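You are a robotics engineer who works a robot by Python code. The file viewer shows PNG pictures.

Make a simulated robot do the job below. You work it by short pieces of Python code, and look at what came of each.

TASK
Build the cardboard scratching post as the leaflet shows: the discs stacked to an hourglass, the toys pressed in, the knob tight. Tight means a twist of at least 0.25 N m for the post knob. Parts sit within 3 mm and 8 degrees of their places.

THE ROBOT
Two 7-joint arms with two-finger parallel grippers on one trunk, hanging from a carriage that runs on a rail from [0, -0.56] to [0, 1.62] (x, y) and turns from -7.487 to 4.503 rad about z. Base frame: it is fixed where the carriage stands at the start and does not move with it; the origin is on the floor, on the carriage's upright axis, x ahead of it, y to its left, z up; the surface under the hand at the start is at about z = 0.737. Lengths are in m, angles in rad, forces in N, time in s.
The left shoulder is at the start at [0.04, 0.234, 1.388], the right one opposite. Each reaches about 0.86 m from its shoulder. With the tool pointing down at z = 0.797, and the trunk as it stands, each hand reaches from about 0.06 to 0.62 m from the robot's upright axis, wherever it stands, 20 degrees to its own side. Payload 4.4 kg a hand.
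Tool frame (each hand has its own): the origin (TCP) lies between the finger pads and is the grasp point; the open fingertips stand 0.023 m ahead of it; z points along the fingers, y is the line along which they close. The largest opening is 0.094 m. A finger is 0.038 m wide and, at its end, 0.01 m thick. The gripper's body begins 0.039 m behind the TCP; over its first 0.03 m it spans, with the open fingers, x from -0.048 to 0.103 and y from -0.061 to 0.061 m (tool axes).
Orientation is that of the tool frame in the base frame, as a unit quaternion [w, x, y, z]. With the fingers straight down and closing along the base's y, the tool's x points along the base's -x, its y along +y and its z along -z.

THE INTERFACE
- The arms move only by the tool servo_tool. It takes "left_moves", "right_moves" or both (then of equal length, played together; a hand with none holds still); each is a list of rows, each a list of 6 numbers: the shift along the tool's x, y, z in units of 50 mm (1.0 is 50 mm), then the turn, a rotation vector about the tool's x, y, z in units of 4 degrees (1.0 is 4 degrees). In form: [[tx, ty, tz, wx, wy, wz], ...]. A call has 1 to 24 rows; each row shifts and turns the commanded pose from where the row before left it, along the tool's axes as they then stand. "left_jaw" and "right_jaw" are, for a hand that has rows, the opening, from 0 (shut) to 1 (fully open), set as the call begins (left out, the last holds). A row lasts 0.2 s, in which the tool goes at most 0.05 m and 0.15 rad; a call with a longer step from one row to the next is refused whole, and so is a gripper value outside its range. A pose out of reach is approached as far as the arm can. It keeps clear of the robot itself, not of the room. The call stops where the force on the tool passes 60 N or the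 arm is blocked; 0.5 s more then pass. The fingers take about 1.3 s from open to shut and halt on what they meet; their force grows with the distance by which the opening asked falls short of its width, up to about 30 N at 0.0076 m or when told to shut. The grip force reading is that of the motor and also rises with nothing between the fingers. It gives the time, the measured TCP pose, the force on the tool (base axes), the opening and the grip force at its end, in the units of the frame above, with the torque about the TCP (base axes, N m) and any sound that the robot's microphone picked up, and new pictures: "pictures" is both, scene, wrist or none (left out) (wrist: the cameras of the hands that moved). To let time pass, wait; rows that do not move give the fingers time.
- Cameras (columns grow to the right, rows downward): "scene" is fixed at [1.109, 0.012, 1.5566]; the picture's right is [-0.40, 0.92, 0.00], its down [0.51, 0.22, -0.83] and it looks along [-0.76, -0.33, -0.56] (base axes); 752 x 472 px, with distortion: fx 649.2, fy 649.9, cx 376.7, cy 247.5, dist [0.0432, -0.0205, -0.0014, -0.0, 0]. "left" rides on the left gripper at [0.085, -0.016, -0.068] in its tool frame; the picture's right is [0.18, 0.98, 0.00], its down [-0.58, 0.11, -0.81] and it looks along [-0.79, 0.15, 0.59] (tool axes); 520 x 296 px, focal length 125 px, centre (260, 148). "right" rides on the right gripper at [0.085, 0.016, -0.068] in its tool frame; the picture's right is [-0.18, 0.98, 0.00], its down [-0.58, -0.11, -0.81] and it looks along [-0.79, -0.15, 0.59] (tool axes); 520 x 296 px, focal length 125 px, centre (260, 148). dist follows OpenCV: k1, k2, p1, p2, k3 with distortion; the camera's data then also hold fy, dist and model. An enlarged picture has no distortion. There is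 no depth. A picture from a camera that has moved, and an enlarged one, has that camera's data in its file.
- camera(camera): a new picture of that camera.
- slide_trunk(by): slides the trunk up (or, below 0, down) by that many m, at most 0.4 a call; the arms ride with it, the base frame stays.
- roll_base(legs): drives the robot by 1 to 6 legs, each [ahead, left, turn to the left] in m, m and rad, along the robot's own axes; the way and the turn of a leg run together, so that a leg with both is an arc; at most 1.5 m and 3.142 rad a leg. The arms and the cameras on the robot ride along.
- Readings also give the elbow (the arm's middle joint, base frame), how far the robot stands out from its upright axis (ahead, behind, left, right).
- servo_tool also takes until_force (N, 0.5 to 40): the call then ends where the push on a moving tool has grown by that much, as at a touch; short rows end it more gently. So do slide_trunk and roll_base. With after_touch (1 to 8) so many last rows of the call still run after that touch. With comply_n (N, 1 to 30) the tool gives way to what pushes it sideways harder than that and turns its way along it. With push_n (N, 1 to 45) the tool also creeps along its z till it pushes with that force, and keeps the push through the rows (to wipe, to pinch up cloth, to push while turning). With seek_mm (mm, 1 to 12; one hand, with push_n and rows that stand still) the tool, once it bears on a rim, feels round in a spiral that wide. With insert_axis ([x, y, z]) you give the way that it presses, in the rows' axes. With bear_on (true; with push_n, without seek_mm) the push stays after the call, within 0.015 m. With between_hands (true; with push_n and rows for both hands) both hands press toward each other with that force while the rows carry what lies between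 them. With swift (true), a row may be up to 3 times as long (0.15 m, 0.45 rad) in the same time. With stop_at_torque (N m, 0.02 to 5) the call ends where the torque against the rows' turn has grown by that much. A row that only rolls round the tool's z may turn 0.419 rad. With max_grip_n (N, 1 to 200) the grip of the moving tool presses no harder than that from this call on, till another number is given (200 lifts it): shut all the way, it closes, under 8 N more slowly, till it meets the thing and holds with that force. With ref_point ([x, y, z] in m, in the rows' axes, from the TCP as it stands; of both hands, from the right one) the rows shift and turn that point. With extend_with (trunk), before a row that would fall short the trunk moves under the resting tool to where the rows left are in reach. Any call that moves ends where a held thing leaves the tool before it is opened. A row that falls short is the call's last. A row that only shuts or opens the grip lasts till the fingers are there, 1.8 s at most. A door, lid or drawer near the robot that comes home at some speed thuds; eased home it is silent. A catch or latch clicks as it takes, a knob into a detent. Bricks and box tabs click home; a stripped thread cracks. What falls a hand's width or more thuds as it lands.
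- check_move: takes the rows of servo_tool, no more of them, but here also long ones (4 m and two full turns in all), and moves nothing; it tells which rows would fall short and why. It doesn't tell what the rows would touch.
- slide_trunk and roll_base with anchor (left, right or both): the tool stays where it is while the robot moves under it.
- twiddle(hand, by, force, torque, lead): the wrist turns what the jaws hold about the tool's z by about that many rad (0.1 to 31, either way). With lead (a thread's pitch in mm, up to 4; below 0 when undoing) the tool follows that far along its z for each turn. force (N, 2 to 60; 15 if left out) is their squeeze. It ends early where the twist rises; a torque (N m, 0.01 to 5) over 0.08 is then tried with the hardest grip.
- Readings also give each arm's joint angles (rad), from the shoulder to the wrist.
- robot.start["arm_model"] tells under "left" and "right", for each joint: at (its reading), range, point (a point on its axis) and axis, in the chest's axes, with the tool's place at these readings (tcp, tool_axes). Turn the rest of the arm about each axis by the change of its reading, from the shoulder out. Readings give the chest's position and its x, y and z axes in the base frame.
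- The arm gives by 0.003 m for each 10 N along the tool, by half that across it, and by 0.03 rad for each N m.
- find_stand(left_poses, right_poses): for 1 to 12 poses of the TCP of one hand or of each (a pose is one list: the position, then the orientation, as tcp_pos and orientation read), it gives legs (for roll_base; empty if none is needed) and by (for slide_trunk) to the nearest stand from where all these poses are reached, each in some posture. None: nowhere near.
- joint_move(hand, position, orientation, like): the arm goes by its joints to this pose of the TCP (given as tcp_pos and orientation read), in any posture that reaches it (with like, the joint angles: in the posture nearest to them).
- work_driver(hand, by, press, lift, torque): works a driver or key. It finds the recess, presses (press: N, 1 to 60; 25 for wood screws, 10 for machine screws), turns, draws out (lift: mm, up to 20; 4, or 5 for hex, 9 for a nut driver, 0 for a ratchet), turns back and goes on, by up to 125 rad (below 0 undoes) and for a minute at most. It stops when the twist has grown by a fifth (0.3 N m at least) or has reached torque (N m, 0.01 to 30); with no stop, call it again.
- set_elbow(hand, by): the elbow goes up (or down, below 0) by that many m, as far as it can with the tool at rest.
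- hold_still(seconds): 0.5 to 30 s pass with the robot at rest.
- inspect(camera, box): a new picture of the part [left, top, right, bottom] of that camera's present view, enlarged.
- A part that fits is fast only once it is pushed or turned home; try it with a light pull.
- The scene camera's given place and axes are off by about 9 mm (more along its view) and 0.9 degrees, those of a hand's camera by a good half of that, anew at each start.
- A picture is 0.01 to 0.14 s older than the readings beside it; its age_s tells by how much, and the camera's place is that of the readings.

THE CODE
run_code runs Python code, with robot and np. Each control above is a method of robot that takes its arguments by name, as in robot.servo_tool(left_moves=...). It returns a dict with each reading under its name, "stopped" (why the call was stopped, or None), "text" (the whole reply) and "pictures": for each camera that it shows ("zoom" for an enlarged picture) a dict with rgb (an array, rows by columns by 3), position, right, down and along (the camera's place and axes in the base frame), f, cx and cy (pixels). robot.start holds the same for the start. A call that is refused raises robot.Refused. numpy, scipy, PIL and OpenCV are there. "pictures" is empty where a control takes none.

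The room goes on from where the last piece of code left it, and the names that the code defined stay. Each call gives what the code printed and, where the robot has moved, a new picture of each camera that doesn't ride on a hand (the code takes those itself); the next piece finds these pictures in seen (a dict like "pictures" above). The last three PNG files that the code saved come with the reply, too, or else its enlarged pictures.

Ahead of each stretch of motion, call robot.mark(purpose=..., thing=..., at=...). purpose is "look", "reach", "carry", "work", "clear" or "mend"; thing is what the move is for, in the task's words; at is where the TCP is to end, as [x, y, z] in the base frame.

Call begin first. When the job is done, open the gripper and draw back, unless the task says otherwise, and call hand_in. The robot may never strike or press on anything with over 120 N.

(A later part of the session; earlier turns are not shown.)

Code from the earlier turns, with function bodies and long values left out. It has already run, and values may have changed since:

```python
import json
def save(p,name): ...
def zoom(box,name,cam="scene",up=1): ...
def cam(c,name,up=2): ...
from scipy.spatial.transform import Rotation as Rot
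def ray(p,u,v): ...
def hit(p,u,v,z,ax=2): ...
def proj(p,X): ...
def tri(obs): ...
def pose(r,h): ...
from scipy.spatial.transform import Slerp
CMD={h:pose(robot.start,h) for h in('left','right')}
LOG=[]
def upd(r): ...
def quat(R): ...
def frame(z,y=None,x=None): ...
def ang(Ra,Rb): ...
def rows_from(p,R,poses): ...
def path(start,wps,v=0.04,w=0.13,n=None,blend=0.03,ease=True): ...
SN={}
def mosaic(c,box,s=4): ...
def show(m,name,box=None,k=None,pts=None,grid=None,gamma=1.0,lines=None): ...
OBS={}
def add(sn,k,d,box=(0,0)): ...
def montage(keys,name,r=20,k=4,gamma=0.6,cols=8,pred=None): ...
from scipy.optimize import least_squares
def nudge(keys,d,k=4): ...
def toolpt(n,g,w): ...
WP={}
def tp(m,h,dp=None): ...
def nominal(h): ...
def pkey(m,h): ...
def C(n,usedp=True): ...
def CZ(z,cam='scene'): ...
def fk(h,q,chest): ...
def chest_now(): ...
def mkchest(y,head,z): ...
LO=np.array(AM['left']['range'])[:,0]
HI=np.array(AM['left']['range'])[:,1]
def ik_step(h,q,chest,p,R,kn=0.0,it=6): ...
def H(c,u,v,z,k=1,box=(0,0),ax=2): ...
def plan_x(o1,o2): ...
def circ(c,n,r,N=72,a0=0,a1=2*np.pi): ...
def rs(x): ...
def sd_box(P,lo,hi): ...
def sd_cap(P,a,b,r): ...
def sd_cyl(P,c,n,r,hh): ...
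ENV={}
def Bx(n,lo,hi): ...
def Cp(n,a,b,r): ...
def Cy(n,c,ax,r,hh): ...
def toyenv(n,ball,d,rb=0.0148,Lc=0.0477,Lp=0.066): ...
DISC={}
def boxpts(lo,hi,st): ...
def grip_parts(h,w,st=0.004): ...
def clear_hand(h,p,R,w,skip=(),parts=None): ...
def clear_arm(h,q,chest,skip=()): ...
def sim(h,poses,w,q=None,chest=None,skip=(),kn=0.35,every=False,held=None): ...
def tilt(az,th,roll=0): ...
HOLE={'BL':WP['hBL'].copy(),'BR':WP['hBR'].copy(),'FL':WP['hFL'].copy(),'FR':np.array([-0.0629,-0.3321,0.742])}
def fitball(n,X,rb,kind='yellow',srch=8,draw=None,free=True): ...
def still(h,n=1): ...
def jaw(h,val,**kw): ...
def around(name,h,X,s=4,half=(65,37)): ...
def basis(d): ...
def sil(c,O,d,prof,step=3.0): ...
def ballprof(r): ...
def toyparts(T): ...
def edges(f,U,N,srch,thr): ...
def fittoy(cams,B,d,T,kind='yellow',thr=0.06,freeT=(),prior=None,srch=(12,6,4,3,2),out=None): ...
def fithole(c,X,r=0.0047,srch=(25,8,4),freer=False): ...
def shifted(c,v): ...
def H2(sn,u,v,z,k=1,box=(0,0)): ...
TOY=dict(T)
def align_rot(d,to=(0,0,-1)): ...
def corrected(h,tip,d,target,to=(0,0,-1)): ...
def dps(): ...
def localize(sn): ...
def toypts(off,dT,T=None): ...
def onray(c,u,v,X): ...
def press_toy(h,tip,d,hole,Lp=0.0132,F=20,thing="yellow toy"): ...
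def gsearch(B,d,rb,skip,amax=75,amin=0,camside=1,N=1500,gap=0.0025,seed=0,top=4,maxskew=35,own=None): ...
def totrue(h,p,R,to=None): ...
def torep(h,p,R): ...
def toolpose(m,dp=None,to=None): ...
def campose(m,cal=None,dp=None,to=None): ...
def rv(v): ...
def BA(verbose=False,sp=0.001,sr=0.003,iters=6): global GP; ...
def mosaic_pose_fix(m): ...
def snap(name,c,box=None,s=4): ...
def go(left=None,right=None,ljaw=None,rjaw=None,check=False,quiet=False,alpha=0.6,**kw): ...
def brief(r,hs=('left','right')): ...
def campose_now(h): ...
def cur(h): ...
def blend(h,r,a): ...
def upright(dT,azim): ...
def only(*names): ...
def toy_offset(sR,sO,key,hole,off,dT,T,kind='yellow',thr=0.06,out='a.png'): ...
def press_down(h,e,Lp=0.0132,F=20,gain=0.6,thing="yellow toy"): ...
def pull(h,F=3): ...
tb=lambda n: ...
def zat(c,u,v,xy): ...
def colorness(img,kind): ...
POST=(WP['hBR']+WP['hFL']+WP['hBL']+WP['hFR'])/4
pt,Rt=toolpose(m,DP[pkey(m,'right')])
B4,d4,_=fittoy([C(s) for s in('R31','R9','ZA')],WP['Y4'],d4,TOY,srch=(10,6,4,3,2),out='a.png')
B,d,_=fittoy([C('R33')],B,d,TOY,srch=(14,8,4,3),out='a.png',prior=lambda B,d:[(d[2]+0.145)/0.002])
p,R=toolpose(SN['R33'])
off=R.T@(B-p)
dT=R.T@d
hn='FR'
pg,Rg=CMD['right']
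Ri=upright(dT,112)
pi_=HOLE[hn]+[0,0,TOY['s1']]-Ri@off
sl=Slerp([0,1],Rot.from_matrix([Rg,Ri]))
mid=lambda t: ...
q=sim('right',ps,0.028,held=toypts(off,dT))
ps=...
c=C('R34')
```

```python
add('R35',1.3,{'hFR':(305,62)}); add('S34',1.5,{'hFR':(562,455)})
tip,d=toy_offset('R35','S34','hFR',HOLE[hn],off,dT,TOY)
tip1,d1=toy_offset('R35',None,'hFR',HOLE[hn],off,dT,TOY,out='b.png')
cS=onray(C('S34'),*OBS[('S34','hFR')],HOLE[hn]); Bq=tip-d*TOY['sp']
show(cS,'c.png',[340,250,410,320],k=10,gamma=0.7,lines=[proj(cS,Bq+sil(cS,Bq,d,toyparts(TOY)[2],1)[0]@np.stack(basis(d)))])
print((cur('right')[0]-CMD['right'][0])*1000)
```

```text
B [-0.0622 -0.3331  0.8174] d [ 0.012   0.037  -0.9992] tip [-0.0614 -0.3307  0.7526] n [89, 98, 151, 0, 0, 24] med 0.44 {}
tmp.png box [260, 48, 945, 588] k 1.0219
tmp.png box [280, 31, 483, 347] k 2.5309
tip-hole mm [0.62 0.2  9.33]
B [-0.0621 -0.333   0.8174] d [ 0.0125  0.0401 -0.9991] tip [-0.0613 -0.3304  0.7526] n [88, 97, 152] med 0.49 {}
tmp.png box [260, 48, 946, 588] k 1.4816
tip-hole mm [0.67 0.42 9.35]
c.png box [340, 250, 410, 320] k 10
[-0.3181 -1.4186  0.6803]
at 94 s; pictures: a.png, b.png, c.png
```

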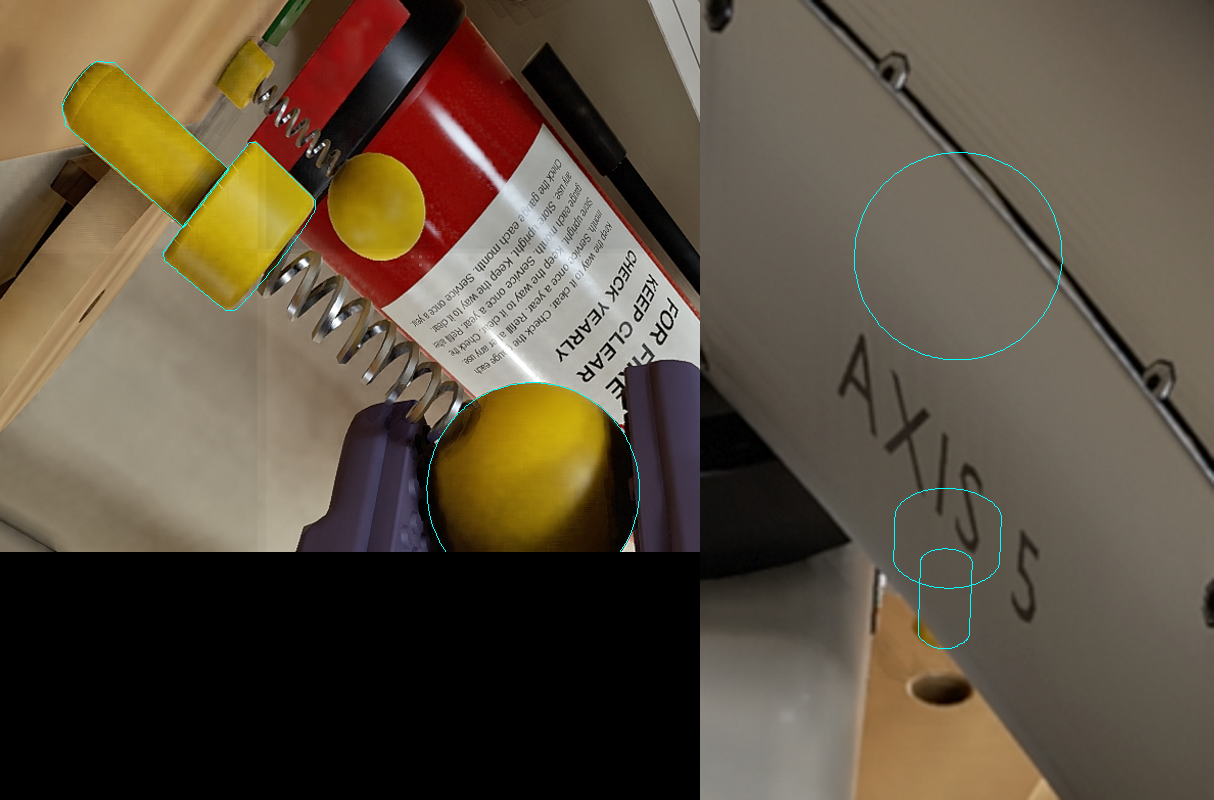

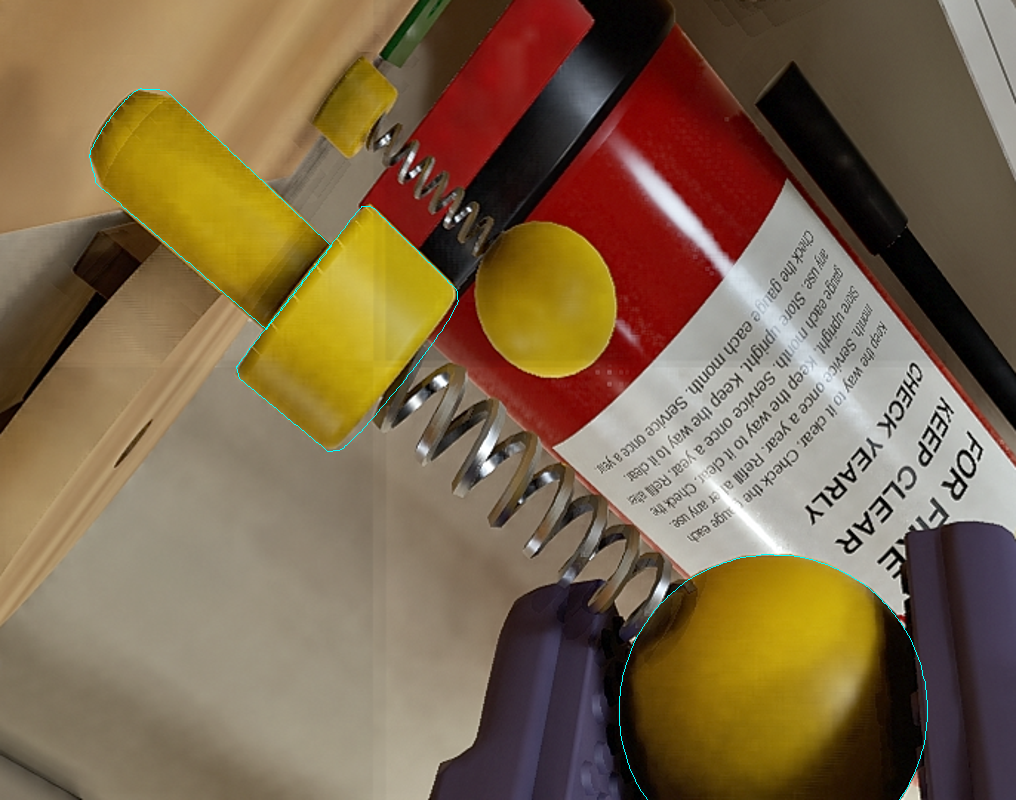

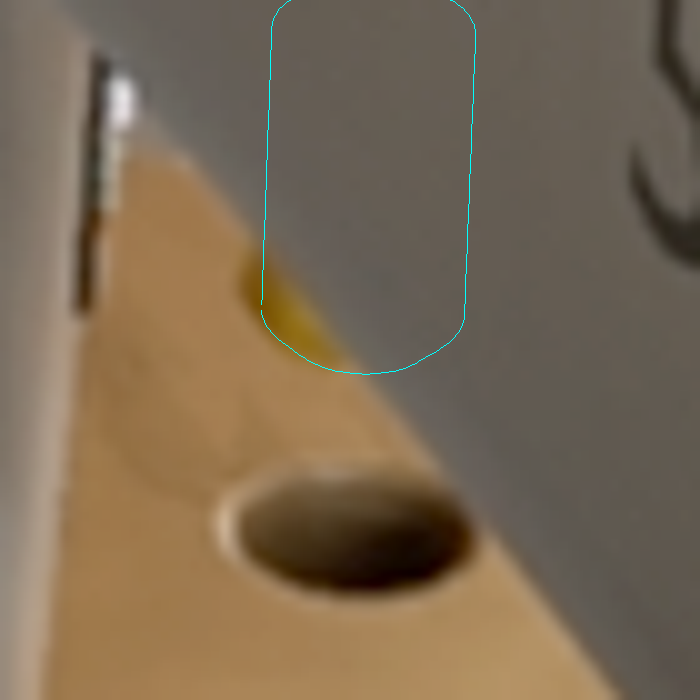

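```python
d_=d+[0,-0.015,0]; d_/=np.linalg.norm(d_)
tg=corrected('right',tip+[0,-0.0002,0],d_,HOLE[hn]+[0,0,0.002])
r=go(right=path(CMD['right'],[tg],n=2,ease=False),alpha=0.0)
around('S36','scene',HOLE[hn]+[0,0,0.03],6,(62,38)); around('R36','right',HOLE[hn]+[0,0,0.025],6,(86,49))
show('R36','b.png',k=1.3,pts=proj(C('R36'),[HOLE[hn]]),gamma=0.8)
u,v=proj(C('S36'),HOLE[hn])[0]; show('S36','c.png',[u-35,v-45,u+35,v+25],k=10,gamma=0.7)
```

```text
right err mm [ 0.7 -1.3 -0.2] deg [ 0.5  -0.11  0.17]
t 94.5 stopped: None
  right [-0.0695 -0.3207  0.8168] z [ 0.374 -0.921 -0.109] y [0.813 0.27  0.516] F [-0.4, -0.1, -0.5] M [0.02, -0.01, -0.03] w 0.0276 g 30.2 elb [-0.4149, -0.1352, 0.996] q [-0.115, 0.642, -1.159, 1.798, -1.522, -1.079, 2.522]
b.png box [0, 0, 1031, 587] k 1.3
c.png box [340, 258, 410, 328] k 10
at 95 s; pictures: scene, b.png, c.png
```

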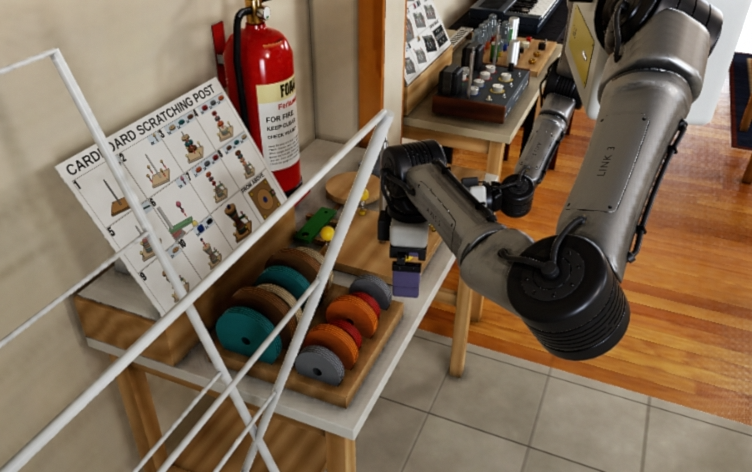

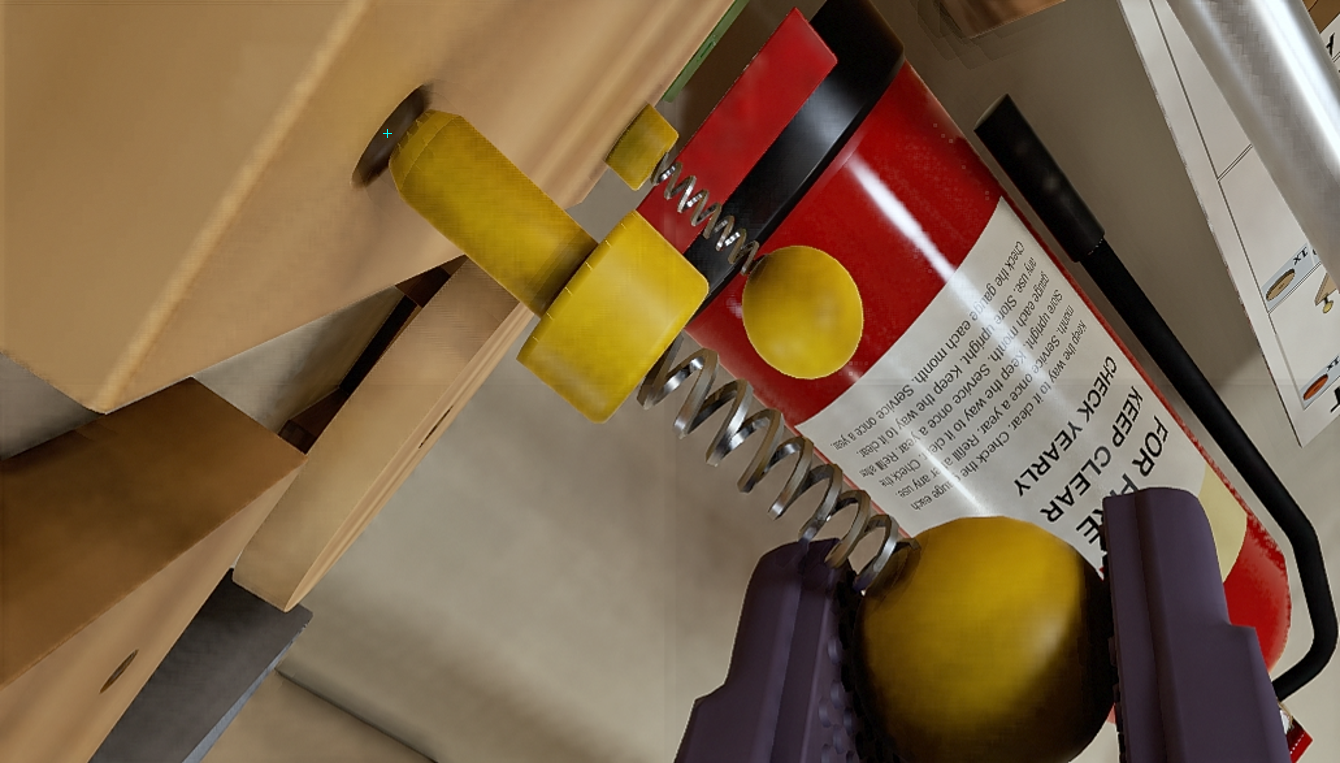

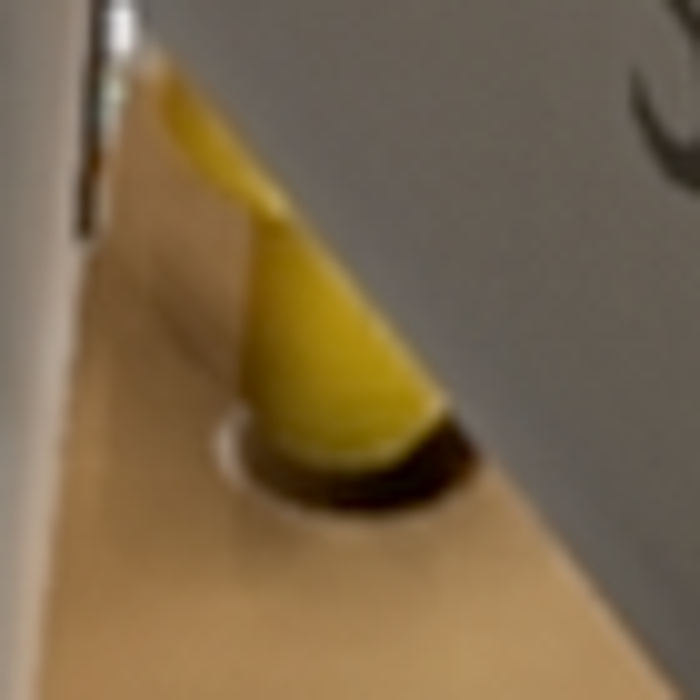

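```python
add('R36',1.3,{'hFR':(392,136)})
tip,d=toy_offset('R36',None,'hFR',HOLE[hn],off,dT,TOY,out=None); e=tip-HOLE[hn]
r=press_down('right',np.array([0.5*e[0],0,e[2]]),gain=0.8)
if 'snap' in r['text']: r=pull('right')
around('R37','right',HOLE[hn]+[0,0,0.02],6,(86,49)); show('R37','b.png',k=1.2,gamma=0.8)
```

```text
B [-0.061  -0.3309  0.8093] d [-0.0028  0.0023 -1.    ] tip [-0.0611 -0.3307  0.7444] n [95, 85, 141] med 0.36 {}
tip-hole mm [0.87 0.15 1.18]
right err mm [ 0.3 -2.9  9.6] deg [-0.02  0.09 -0.23]
t 96.7 stopped: stopped in row 9 (right hand): the force on the tool changed by as much as was asked; the commanded pose now l
  right [-0.0702 -0.322   0.8034] z [ 0.366 -0.925 -0.102] y [0.817 0.267 0.51 ] F [-0.5, -2.2, 0.8] M [-0.07, 0.27, 0.0] w 0.0269 g 30.1 elb [-0.4064, -0.1375, 0.9886] q [-0.11, 0.621, -1.161, 1.735, -1.555, -1.084, 2.567]
['heard: snap']
sank [ 0.0279  2.8732 14.7479]
right err mm [ 0.4 -2.8 -4. ] deg [-0.08  0.16 -0.2 ]
t 97.7 stopped: stopped in row 2 (right hand): the force on the tool changed by as much as was asked; the commanded pose now l
  right [-0.0701 -0.3219  0.8034] z [ 0.367 -0.925 -0.101] y [0.817 0.269 0.51 ] F [-0.6, -2.4, -0.9] M [-0.05, 0.07, -0.01] w 0.0269 g 30.3 elb [-0.4069, -0.1339, 0.9888] q [-0.11, 0.62, -1.161, 1.733, -1.555, -1.084, 2.566]
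rose 0.015106708596723806
b.png box [0, 0, 1031, 587] k 1.2
at 98 s; pictures: scene, b.png
```

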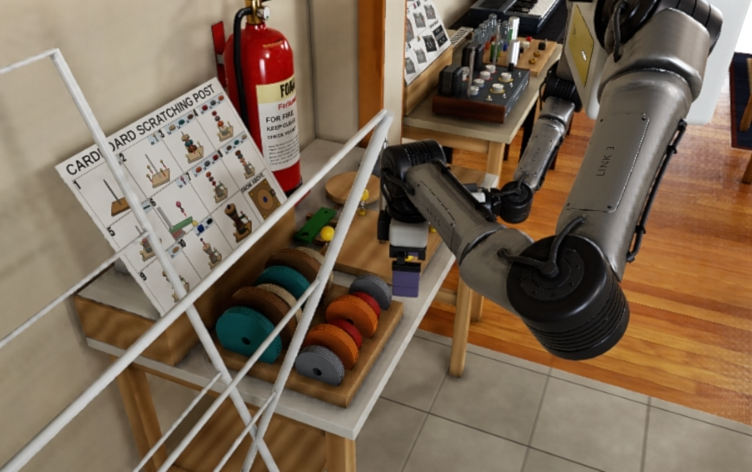

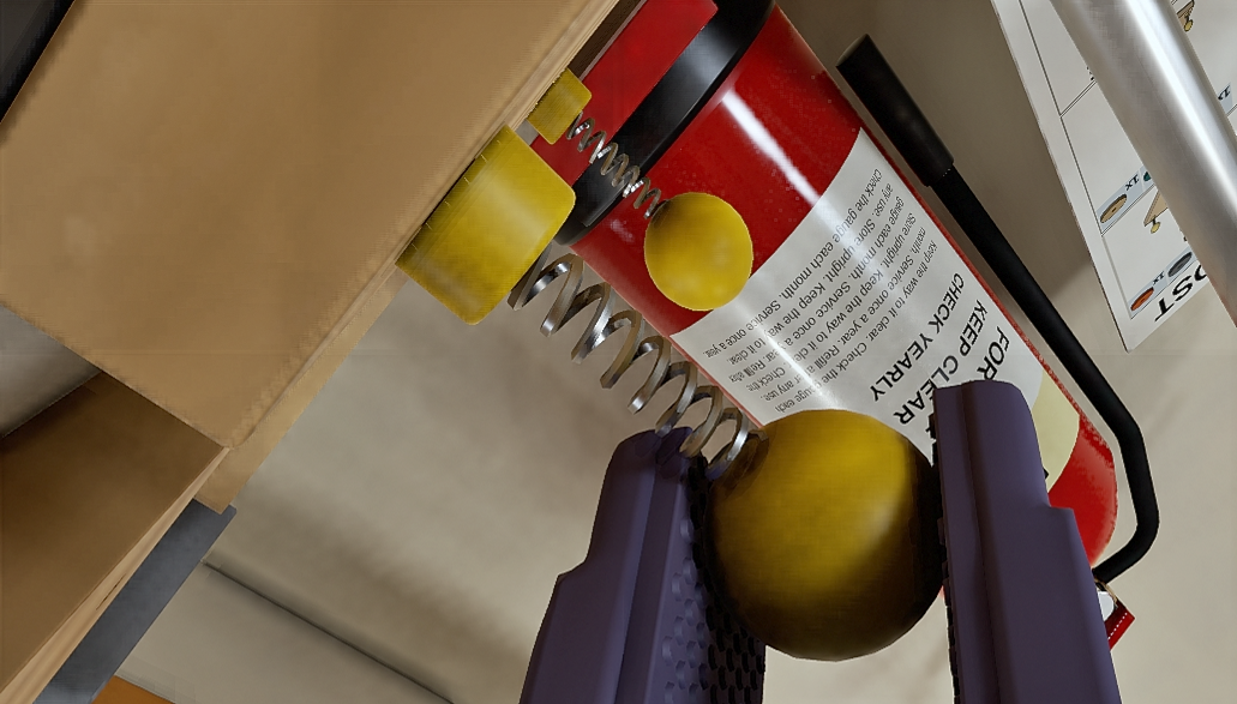

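```python
toyenv('TFR',HOLE['FR']+[0,0,0.0516],[0,0,-1])
print(WP['greyh'],WP['tanh'])
SD=C('S2D')
print('teal2 hole',H(SD,244,635,0.4485,1.2,ax=0),'grey2 hole',H(SD,671,820,0.4485,1.2,ax=0),'orange1',H(SD,866,521,0.3225,1.2,ax=0))
def circfit(c,pts,x,k=1,box=(0,0)):
    P=np.array([H(c,u,v,x,k,box,ax=0) for u,v in pts])[:,1:]
    f=least_squares(lambda a:np.linalg.norm(P-a[:2],axis=1)-a[2],[*P.mean(0),0.05]); return f.x.round(4),np.abs(f.fun).max().round(4)
print('teal2',circfit(SD,[(67,560),(82,505),(130,470),(200,466),(280,493),(360,560),(418,660),(424,715),(402,772),(85,640),(115,680)],0.4485,1.2))
print('grey2',circfit(SD,[(540,765),(556,725),(620,702),(690,715),(760,760),(800,820),(808,870),(797,905),(553,825)],0.4485,1.2))
print('orange1',circfit(SD,[(724,460),(745,415),(820,391),(900,410),(970,465),(1005,530),(1008,575),(992,620),(733,515)],0.3225,1.2))
print('brown1',circfit(SD,[(355,195),(380,135),(450,108),(520,110),(600,145),(670,205)],0.2805,1.2))
print('brown2',circfit(SD,[(130,435),(160,372),(230,342),(310,350),(400,398),(460,460),(515,560),(510,640),(488,682)],0.4065,1.2))
RAD=dict(brown=0.066,teal=0.060,tan=0.054,orange=0.048,grey=0.042,red=0.036)
def setdiscs():
    for i,(f_,b_) in enumerate(zip(['grey1','red1','orange1','red2','orange2','grey2'],['tan1','brown1','teal1','tan2','brown2','teal2'])):
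        for n,y in((f_,-0.3597),(b_,-0.4945)): DISC[n]=np.array([0.2297+0.042*i,y,0.7235+RAD[n[:-1]],RAD[n[:-1]]])
setdiscs()
def disclines(c,names=None,t=0.009):
    return [proj(c,circ(DISC[n][:3]+[s*t,0,0],[1,0,0],DISC[n][3],60,-0.1 if False else 0,2*np.pi)[lambda_ if False else slice(None)]) for n in (names or DISC) for s in(-1,1)]
def toparc(n,s,t=0.009):
    a=np.linspace(-0.35,np.pi+0.35,50); D=DISC[n]; return np.stack([np.full(50,D[0]+s*t),D[1]+D[3]*np.cos(a),D[2]+D[3]*np.sin(a)],1)
def disclines(c,names=None): return [proj(c,toparc(n,s)) for n in (names or DISC) for s in(-1,1)]
show('S2D','a.png',k=1.2,gamma=0.75,lines=disclines(SD)); show('R0','b.png',[600,0,1400,600],k=1.7,gamma=0.7,lines=disclines(C('R0'))); show('L2','c.png',[700,150,1200,650],k=2,gamma=0.7,lines=disclines(C('L2')))
```

```text
[ 0.2224 -0.3589  0.766 ] [ 0.2208 -0.4931  0.7782]
teal2 hole [ 0.4485 -0.4945  0.7827] grey2 hole [ 0.4485 -0.3596  0.7649] orange1 [ 0.3225 -0.3593  0.7721]
teal2 (array([-0.4946,  0.7833,  0.0598]), np.float64(0.0022))
grey2 (array([-0.3589,  0.766 ,  0.0418]), np.float64(0.0014))
orange1 (array([-0.3594,  0.7726,  0.0473]), np.float64(0.001))
brown1 (array([-0.4924,  0.7884,  0.0674]), np.float64(0.001))
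brown2 (array([-0.4936,  0.7902,  0.0653]), np.float64(0.0013))
a.png box [0, 0, 999, 824] k 1.2
b.png box [600, 0, 1400, 600] k 1.7
c.png box [700, 150, 1200, 650] k 2
at 98 s; pictures: a.png, b.png, c.png
```

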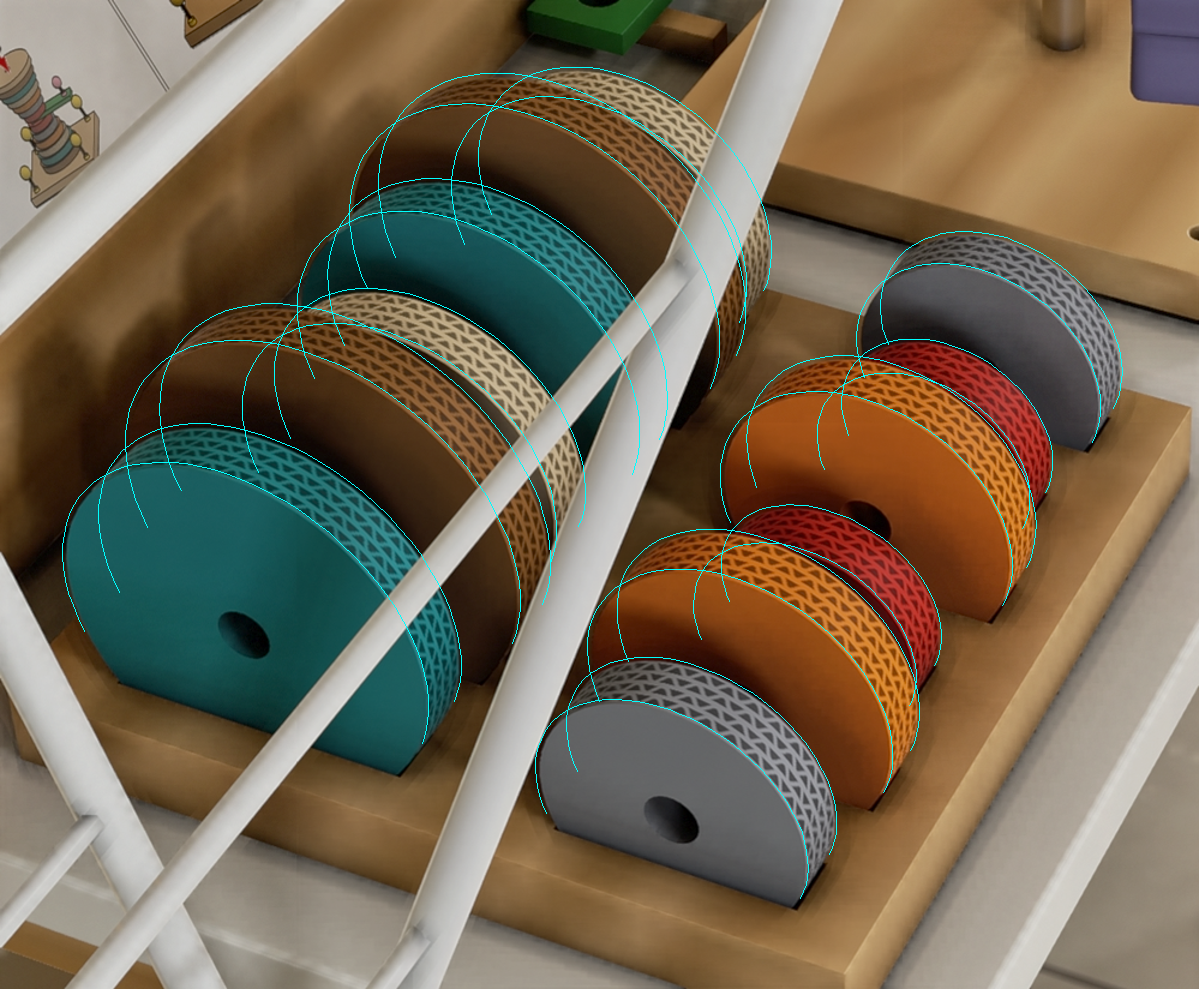

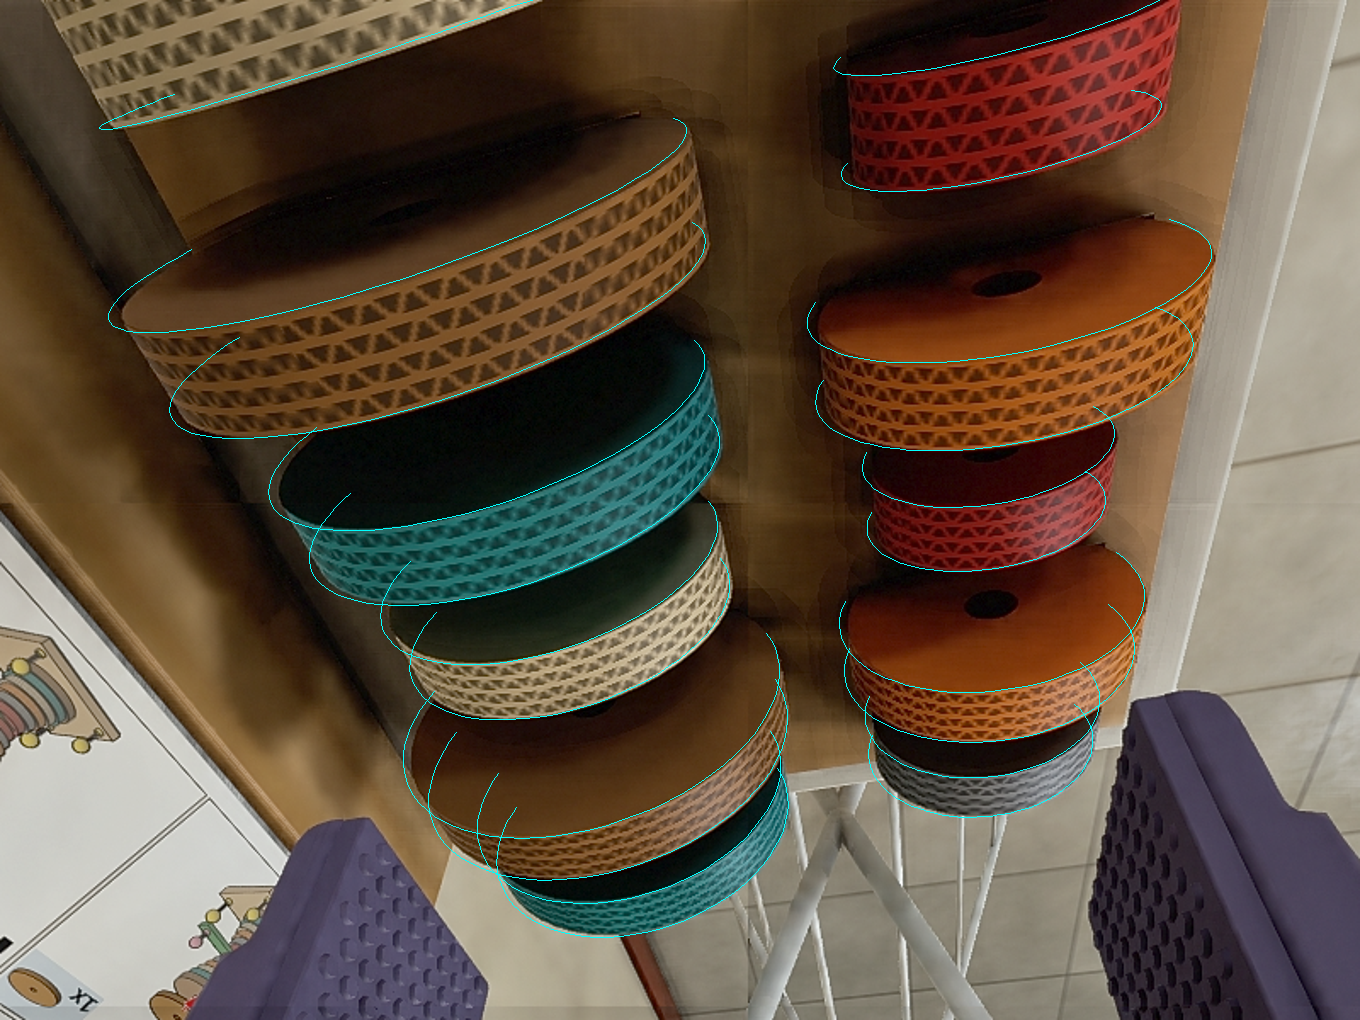

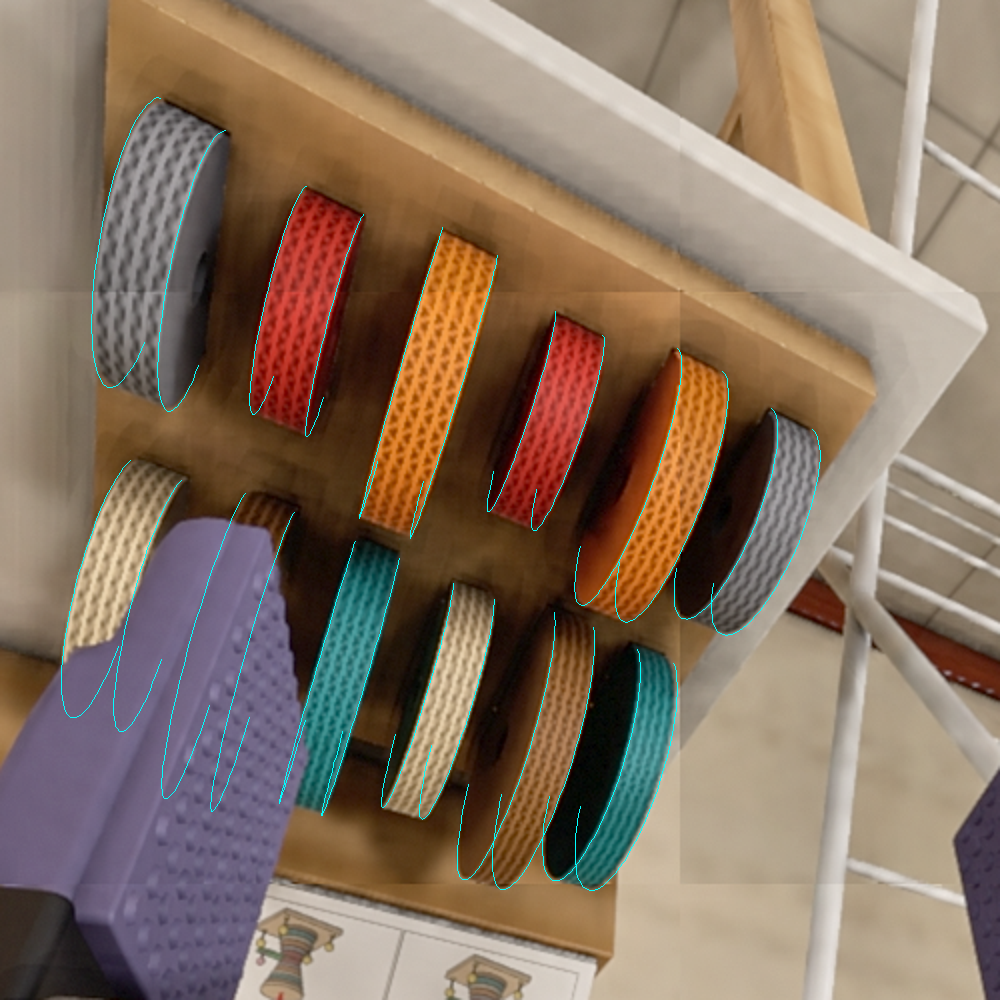

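```python
RAD=dict(brown=0.065,teal=0.059,tan=0.053,orange=0.047,grey=0.041,red=0.035)
def setdiscs():
    for i,(f_,b_) in enumerate(zip(['grey1','red1','orange1','red2','orange2','grey2'],['tan1','brown1','teal1','tan2','brown2','teal2'])):
        for n,y in((f_,-0.3592),(b_,-0.4936)):
            DISC[n]=np.array([0.2300+0.04195*i,y,0.7246+RAD[n[:-1]],RAD[n[:-1]]]); Cy(n,DISC[n][:3],[1,0,0],DISC[n][3],0.009)
setdiscs()
RG=frame([0,0,-1],x=[0,1,0])
def Rplace(az,sign):
    a=np.radians(az); return frame([-np.cos(a),-np.sin(a),0],y=[0,0,sign])
def dz_of(n): return max(DISC[n][3]+0.001,0.038)     # disc centre along tool z
def discpts(n,zc=None):
    zc=dz_of(n) if zc is None else zc; return np.vstack([circ([0,s,zc],[0,1,0],DISC[n][3],40) for s in(-0.009,0.009)])
ZTOP=1.003
def carry_path(n,start,Rp,zhov=ZTOP+0.012,tcp_end=None):
    pg,Rg=start; sl=Slerp([0,1],Rot.from_matrix([Rg,Rp])); mid=lambda t: sl(t).as_matrix(); zc=dz_of(n)
    pe=np.array([POST[0],POST[1],zhov])-Rp[:,2]*zc if tcp_end is None else tcp_end
    back=DISC[n][1]<-0.45
    lift=(0.861 if back else 0.826)+2*DISC[n][3]-(DISC[n][2]+DISC[n][3])+pg[2]-0.0
    return pe,mid
ORDER=['brown1','teal1','tan1','orange1','grey1','red1','red2','grey2','orange2','tan2','teal2','brown2']
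for dzt in(0,0.06):
  ch=(chest_now()[0]+[0,0,dzt],chest_now()[1])
  for sign,az in((-1,90),(1,90),(-1,70)):
    print('--- trunk',dzt,'sign',sign,'az',az)
    n='teal2'; pg=DISC[n][:3]+[0,0,dz_of(n)]; p0,R0_=CMD['left']
    q=sim('left',path((p0+[0,0,dzt],R0_),[(pg+[0,0,0.07],RG),(pg,RG)]),0.028,chest=ch,skip=only('airer1','airer2','airer3','leaflet','post'))
    Rp=Rplace(az,sign); pe,mid=carry_path(n,(pg,RG),Rp)
    q=sim('left',path((pg,RG),[(pg+[0,0,0.13],RG),(np.array([0.2,-0.38,1.03]),mid(0.65)),(pe+[0.03,0,0.015],Rp),(pe,Rp)]),0.018,q=q,chest=ch,skip=only('airer1','airer2','airer3','leaflet','post'))
    pl_=pe.copy(); pl_[2]=0.797
    q=sim('left',path((pe,Rp),[(pl_,Rp)]),0.018,q=q,chest=ch)
```

```text
--- trunk 0 sign -1 az 90
left 10 rows; ikerr 0.0000 maxdq 0.17 lim 0.29 q [ 0.84  0.53 -1.07  1.06  0.99 -1.34  0.17] elb [ 0.466 -0.18   1.095] [(-11.6, 'fore0', 'airer1', 6), (-6.6, 'fore', 'airer1', 6), (15.1, 'elbow', 'airer1', 7), (19.1, 'wrist', 'airer2', 9), (38.4, 'upper', 'airer1', 7), (46.3, 'body', 'airer2', 8), (57.6, 'fore', 'airer2', 9)]
left 22 rows; ikerr 0.0000 maxdq 0.19 lim 0.08 q [-0.5  -0.32 -0.61  2.03 -0.97 -0.18  2.  ] elb [0.066 0.127 0.99 ] [(-15.1, 'fore0', 'airer1', 3), (-10.1, 'fore', 'airer1', 4), (9.1, 'elbow', 'airer1', 2), (22.2, 'wrist', 'airer2', 0), (29.0, 'f+', 'post', 21), (29.7, 'upper', 'airer1', 3), (38.4, 'f-', 'post', 21)]
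left 7 rows; ikerr 0.0059 maxdq 0.63 lim 0.02 q [-0.33 -0.31 -0.36  1.3  -0.04  0.49  1.21] elb [0.091 0.075 0.966] [(5.6, 'body', 'base', 6), (9.4, 'cam', 'TFR', 6), (27.3, 'box', 'TFL', 5), (28.2, 'body', 'table', 6), (29.0, 'f+', 'post', 0), (29.0, 'f-', 'post', 1), (30.1, 'f+', 'base', 6)]
--- trunk 0 sign 1 az 90
left 10 rows; ikerr 0.0000 maxdq 0.17 lim 0.29 q [ 0.84  0.53 -1.07  1.06  0.99 -1.34  0.17] elb [ 0.466 -0.18   1.095] [(-11.6, 'fore0', 'airer1', 6), (-6.6, 'fore', 'airer1', 6), (15.1, 'elbow', 'airer1', 7), (19.1, 'wrist', 'airer2', 9), (38.4, 'upper', 'airer1', 7), (46.3, 'body', 'airer2', 8), (57.6, 'fore', 'airer2', 9)]
left 22 rows; ikerr 0.0000 maxdq 0.14 lim 0.23 q [ 0.53  0.25 -1.62  2.03 -1.02 -1.44 -0.16] elb [ 0.346 -0.138  0.989] [(-13.3, 'fore0', 'airer1', 3), (-5.6, 'fore', 'airer1', 3), (7.5, 'elbow', 'airer1', 3), (22.2, 'wrist', 'airer2', 0), (27.5, 'upper', 'airer1', 3), (29.0, 'f-', 'post', 21), (38.4, 'f+', 'post', 21)]
left 7 rows; ikerr 0.0000 maxdq 0.15 lim 0.54 q [ 0.24  0.14 -1.48  1.3  -1.49 -1.13  0.42] elb [ 0.281 -0.057  0.945] [(5.6, 'body', 'base', 6), (9.4, 'cam', 'TFL', 5), (13.8, 'cam', 'base', 6), (26.9, 'box', 'TFR', 5), (28.2, 'body', 'table', 6), (29.0, 'f-', 'post', 0), (29.0, 'f+', 'post', 1)]
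--- trunk 0 sign -1 az 70
left 10 rows; ikerr 0.0000 maxdq 0.17 lim 0.29 q [ 0.84  0.53 -1.07  1.06  0.99 -1.34  0.17] elb [ 0.466 -0.18   1.095] [(-11.6, 'fore0', 'airer1', 6), (-6.6, 'fore', 'airer1', 6), (15.1, 'elbow', 'airer1', 7), (19.1, 'wrist', 'airer2', 9), (38.4, 'upper', 'airer1', 7), (46.3, 'body', 'airer2', 8), (57.6, 'fore', 'airer2', 9)]
left 20 rows; ikerr 0.0000 maxdq 0.16 lim 0.23 q [-0.24  0.04 -0.68  2.12 -0.12 -0.33  1.57] elb [0.214 0.087 0.939] [(-15.3, 'fore0', 'airer1', 3), (-9.7, 'fore', 'airer1', 4), (8.8, 'elbow', 'airer1', 2), (22.3, 'wrist', 'airer2', 0), (29.0, 'f+', 'post', 19), (30.0, 'upper', 'airer1', 2), (38.4, 'f-', 'post', 19)]
left 7 rows; ikerr 0.0000 maxdq 0.15 lim 0.44 q [-0.17  0.04 -0.66  1.38  0.08  0.35  1.42] elb [0.22  0.061 0.936] [(-9.5, 'box', 'TFL', 5), (3.6, 'body', 'base', 6), (9.1, 'body', 'TFL', 6), (20.6, 'f+', 'TFL', 5), (20.9, 'neck', 'TFL', 6), (22.9, 'f-', 'TFL', 6), (28.2, 'body', 'table', 6)]
--- trunk 0.06 sign -1 az 90
left 10 rows; ikerr 0.0000 maxdq 0.20 lim 0.29 q [ 0.81  0.42 -1.07  0.83  0.96 -1.21  0.06] elb [ 0.432 -0.194  1.136] [(-4.1, 'fore0', 'airer1', 5), (0.9, 'fore', 'airer1', 5), (13.8, 'elbow', 'airer1', 6), (20.2, 'wrist', 'airer2', 9), (38.5, 'upper', 'airer1', 6), (46.3, 'body', 'airer2', 8), (50.1, 'elbow', 'airer3', 6)]
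left 22 rows; ikerr 0.0000 maxdq 0.61 lim 0.03 q [-0.52 -0.37 -0.48  1.87  0.    0.06  1.04] elb [0.051 0.126 1.058] [(-3.6, 'fore0', 'airer1', 4), (1.4, 'fore', 'airer1', 4), (7.7, 'elbow', 'airer1', 3), (23.3, 'wrist', 'airer2', 0), (29.0, 'f+', 'post', 21), (30.9, 'upper', 'airer1', 3), (38.4, 'f-', 'post', 21)]
left 7 rows; ikerr 0.0000 maxdq 0.19 lim 0.05 q [-0.16 -0.22 -0.53  0.97  0.33  0.72  1.05] elb [0.135 0.028 1.007] [(5.6, 'body', 'base', 6), (9.4, 'cam', 'TFR', 6), (27.3, 'box', 'TFL', 5), (28.2, 'body', 'table', 6), (29.0, 'f+', 'post', 0), (29.0, 'f-', 'post', 1), (30.1, 'f+', 'base', 6)]
--- trunk 0.06 sign 1 az 90
left 10 rows; ikerr 0.0000 maxdq 0.20 lim 0.29 q [ 0.81  0.42 -1.07  0.83  0.96 -1.21  0.06] elb [ 0.432 -0.194  1.136] [(-4.1, 'fore0', 'airer1', 5), (0.9, 'fore', 'airer1', 5), (13.8, 'elbow', 'airer1', 6), (20.2, 'wrist', 'airer2', 9), (38.5, 'upper', 'airer1', 6), (46.3, 'body', 'airer2', 8), (50.1, 'elbow', 'airer3', 6)]
left 22 rows; ikerr 0.0000 maxdq 0.15 lim 0.36 q [ 0.4   0.25 -1.55  1.87 -1.15 -1.29 -0.05] elb [ 0.336 -0.095  1.028] [(-0.5, 'fore0', 'airer1', 3), (5.7, 'elbow', 'airer1', 3), (7.1, 'fore', 'airer1', 3), (23.3, 'wrist', 'airer2', 0), (29.0, 'f-', 'post', 21), (29.1, 'upper', 'airer1', 3), (38.4, 'f+', 'post', 21)]
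left 7 rows; ikerr 0.0000 maxdq 0.19 lim 0.43 q [ 0.22  0.03 -1.48  0.97 -1.61 -1.14  0.66] elb [ 0.24  -0.062  1.004] [(5.6, 'body', 'base', 6), (9.4, 'cam', 'TFL', 5), (13.8, 'cam', 'base', 6), (26.9, 'box', 'TFR', 5), (28.2, 'body', 'table', 6), (29.0, 'f-', 'post', 0), (29.0, 'f+', 'post', 1)]
--- trunk 0.06 sign -1 az 70
left 10 rows; ikerr 0.0000 maxdq 0.20 lim 0.29 q [ 0.81  0.42 -1.07  0.83  0.96 -1.21  0.06] elb [ 0.432 -0.194  1.136] [(-4.1, 'fore0', 'airer1', 5), (0.9, 'fore', 'airer1', 5), (13.8, 'elbow', 'airer1', 6), (20.2, 'wrist', 'airer2', 9), (38.5, 'upper', 'airer1', 6), (46.3, 'body', 'airer2', 8), (50.1, 'elbow', 'airer3', 6)]
left 20 rows; ikerr 0.0000 maxdq 0.14 lim 0.37 q [-0.28  0.03 -0.63  1.95  0.09 -0.14  1.34] elb [0.208 0.099 1.002] [(-3.4, 'fore0', 'airer1', 4), (1.6, 'fore', 'airer1', 4), (8.2, 'elbow', 'airer1', 2), (23.4, 'wrist', 'airer2', 0), (29.0, 'f+', 'post', 19), (31.4, 'upper', 'airer1', 3), (38.4, 'f-', 'post', 19)]
left 7 rows; ikerr 0.0000 maxdq 0.18 lim 0.44 q [-0.04  0.04 -0.79  1.08  0.3   0.57  1.31] elb [0.23  0.017 0.994] [(-9.5, 'box', 'TFL', 5), (3.6, 'body', 'base', 6), (9.1, 'body', 'TFL', 6), (20.6, 'f+', 'TFL', 5), (20.9, 'neck', 'TFL', 6), (22.9, 'f-', 'TFL', 6), (28.2, 'body', 'table', 6)]
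at 98 s; pictures: none, as the robot has not moved
```

```python
import re
QS=[]
for t_ in LOG:
    m=re.search(r'right_joint angles: (\[.*?\])',t_); q=np.array(json.loads(m.group(1)))
    if not QS or np.abs(q-QS[-1]).max()>0.15: QS.append(q)
ch0=chest_now()
def nulldir(h,q):
    pts,axs,t,T=fk(h,q,ch0); J=np.vstack([np.cross(axs,t-pts).T,axs.T]); n=np.linalg.svd(J)[2][-1]
    dz=np.cross(axs[:3],pts[3]-pts[:3]).T@n[:3]; return n*np.sign(dz[2]),pts
def selfmotion(h,q,cost,chest=None,steps=60):
    chest=chest or ch0; _,_,t,T=fk(h,q,chest); best=(cost(q),q)
    for s in(1,-1):
        qq=q.copy(); nprev=s*nulldir(h,qq)[0]
        for i in range(steps):
            n=nulldir(h,qq)[0]; n=n*np.sign(n@nprev); nprev=n; qq,ep,_,_=ik_step(h,qq+0.04*n,chest,t,T,0,it=2)
            if ep>0.001: break
            if cost(qq)<best[0]: best=(cost(qq),qq.copy())
    return best[1]
mid_=(LO+HI)/2; hw=(HI-LO)/2
for q in QS:
    e=fk('right',q,ch0)[0][3]; o=[]
    for cost in(lambda q:(((q-mid_)/hw)**2).sum(),lambda q:((q-mid_)**2).sum(),lambda q:(((q-mid_)/hw)**4).sum()):
        o.append((fk('right',selfmotion('right',q,cost,steps=25),ch0)[0][3]-e).round(3))
    print(q.round(2),e.round(3),*o)
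```

```text
[ 0.52  1.   -0.72  2.32  1.12 -1.81  1.03] [-0.471 -0.313  1.13 ] [-0.013 -0.021  0.054] [-0.003 -0.004  0.01 ] [-0.016 -0.039  0.101]
[-0.21  1.27 -0.78  2.22  0.1  -0.77  1.11] [-0.554 -0.197  1.177] [ 0.    -0.008  0.005] [ 0.016  0.088 -0.059] [ 0.002 -0.022  0.013]
[-0.08  1.07 -0.84  1.96  0.16 -0.71  0.95] [-0.519 -0.198  1.109] [ 0.001  0.011 -0.007] [ 0.021  0.069 -0.046] [-0.001 -0.017  0.011]
[ 0.83  0.35 -1.33  1.22  1.39 -0.98 -1.02] [-0.236 -0.394  1.071] [ 0.004  0.021 -0.024] [ 0.025  0.061 -0.06 ] [ 0.003  0.015 -0.017]
[ 0.67  1.1  -1.64  1.97  0.3  -1.27 -0.86] [-0.49  -0.309  1.155] [-0.009  0.042 -0.031] [-0.009  0.055 -0.041] [-0.009  0.052 -0.038]
[ 0.8   0.72 -1.35  1.35  1.69 -1.05 -1.54] [-0.368 -0.379  1.104] [ 0.007  0.032 -0.041] [ 0.027  0.062 -0.078] [ 0.004  0.024 -0.031]
[ 0.51  0.78 -1.23  1.78  0.76 -1.3   1.2 ] [-0.406 -0.315  1.064] [ 0.002  0.02  -0.017] [ 0.044  0.107 -0.085] [-0.    -0.004  0.003]
[ 0.44  0.72 -1.08  1.63  0.76 -1.28  1.61] [-0.394 -0.301  1.044] [ 0.004  0.016 -0.014] [ 0.063  0.1   -0.079] [-0.001 -0.004  0.003]
[ 0.51  0.63 -0.94  1.17  1.43 -1.43  1.05] [-0.36  -0.324  1.041] [0. 0. 0.] [ 0.063  0.059 -0.061] [-0.006 -0.018  0.02 ]
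[ 0.34  0.28 -1.46  1.8  -0.45 -1.45  1.49] [-0.252 -0.246  0.963] [ 0.013  0.147 -0.029] [ 0.021  0.167 -0.029] [ 0.007  0.126 -0.028]
[ 0.78  0.68 -1.73  1.86  0.76 -1.39  0.13] [-0.36  -0.368  1.085] [-0.014  0.051 -0.041] [-0.012  0.107 -0.078] [-0.01   0.029 -0.024]
[-0.08  0.99 -1.26  1.92 -1.14 -0.93  2.04] [-0.503 -0.179  1.08 ] [ 0.018  0.127 -0.026] [ 0.018  0.127 -0.026] [-0.001  0.041 -0.008]
[ 0.26  1.27 -1.08  1.56  1.22 -0.77  1.33] [-0.537 -0.249  1.181] [-0.001  0.015 -0.013] [ 0.012  0.065 -0.068] [-0.001  0.01  -0.009]
[-0.12  0.66 -1.15  1.83 -1.49 -1.07  2.51] [-0.42  -0.139  0.996] [ 0.003  0.029 -0.004] [ 0.004  0.035 -0.004] [ 0.001  0.017 -0.002]
at 98 s; pictures: none, as the robot has not moved
```

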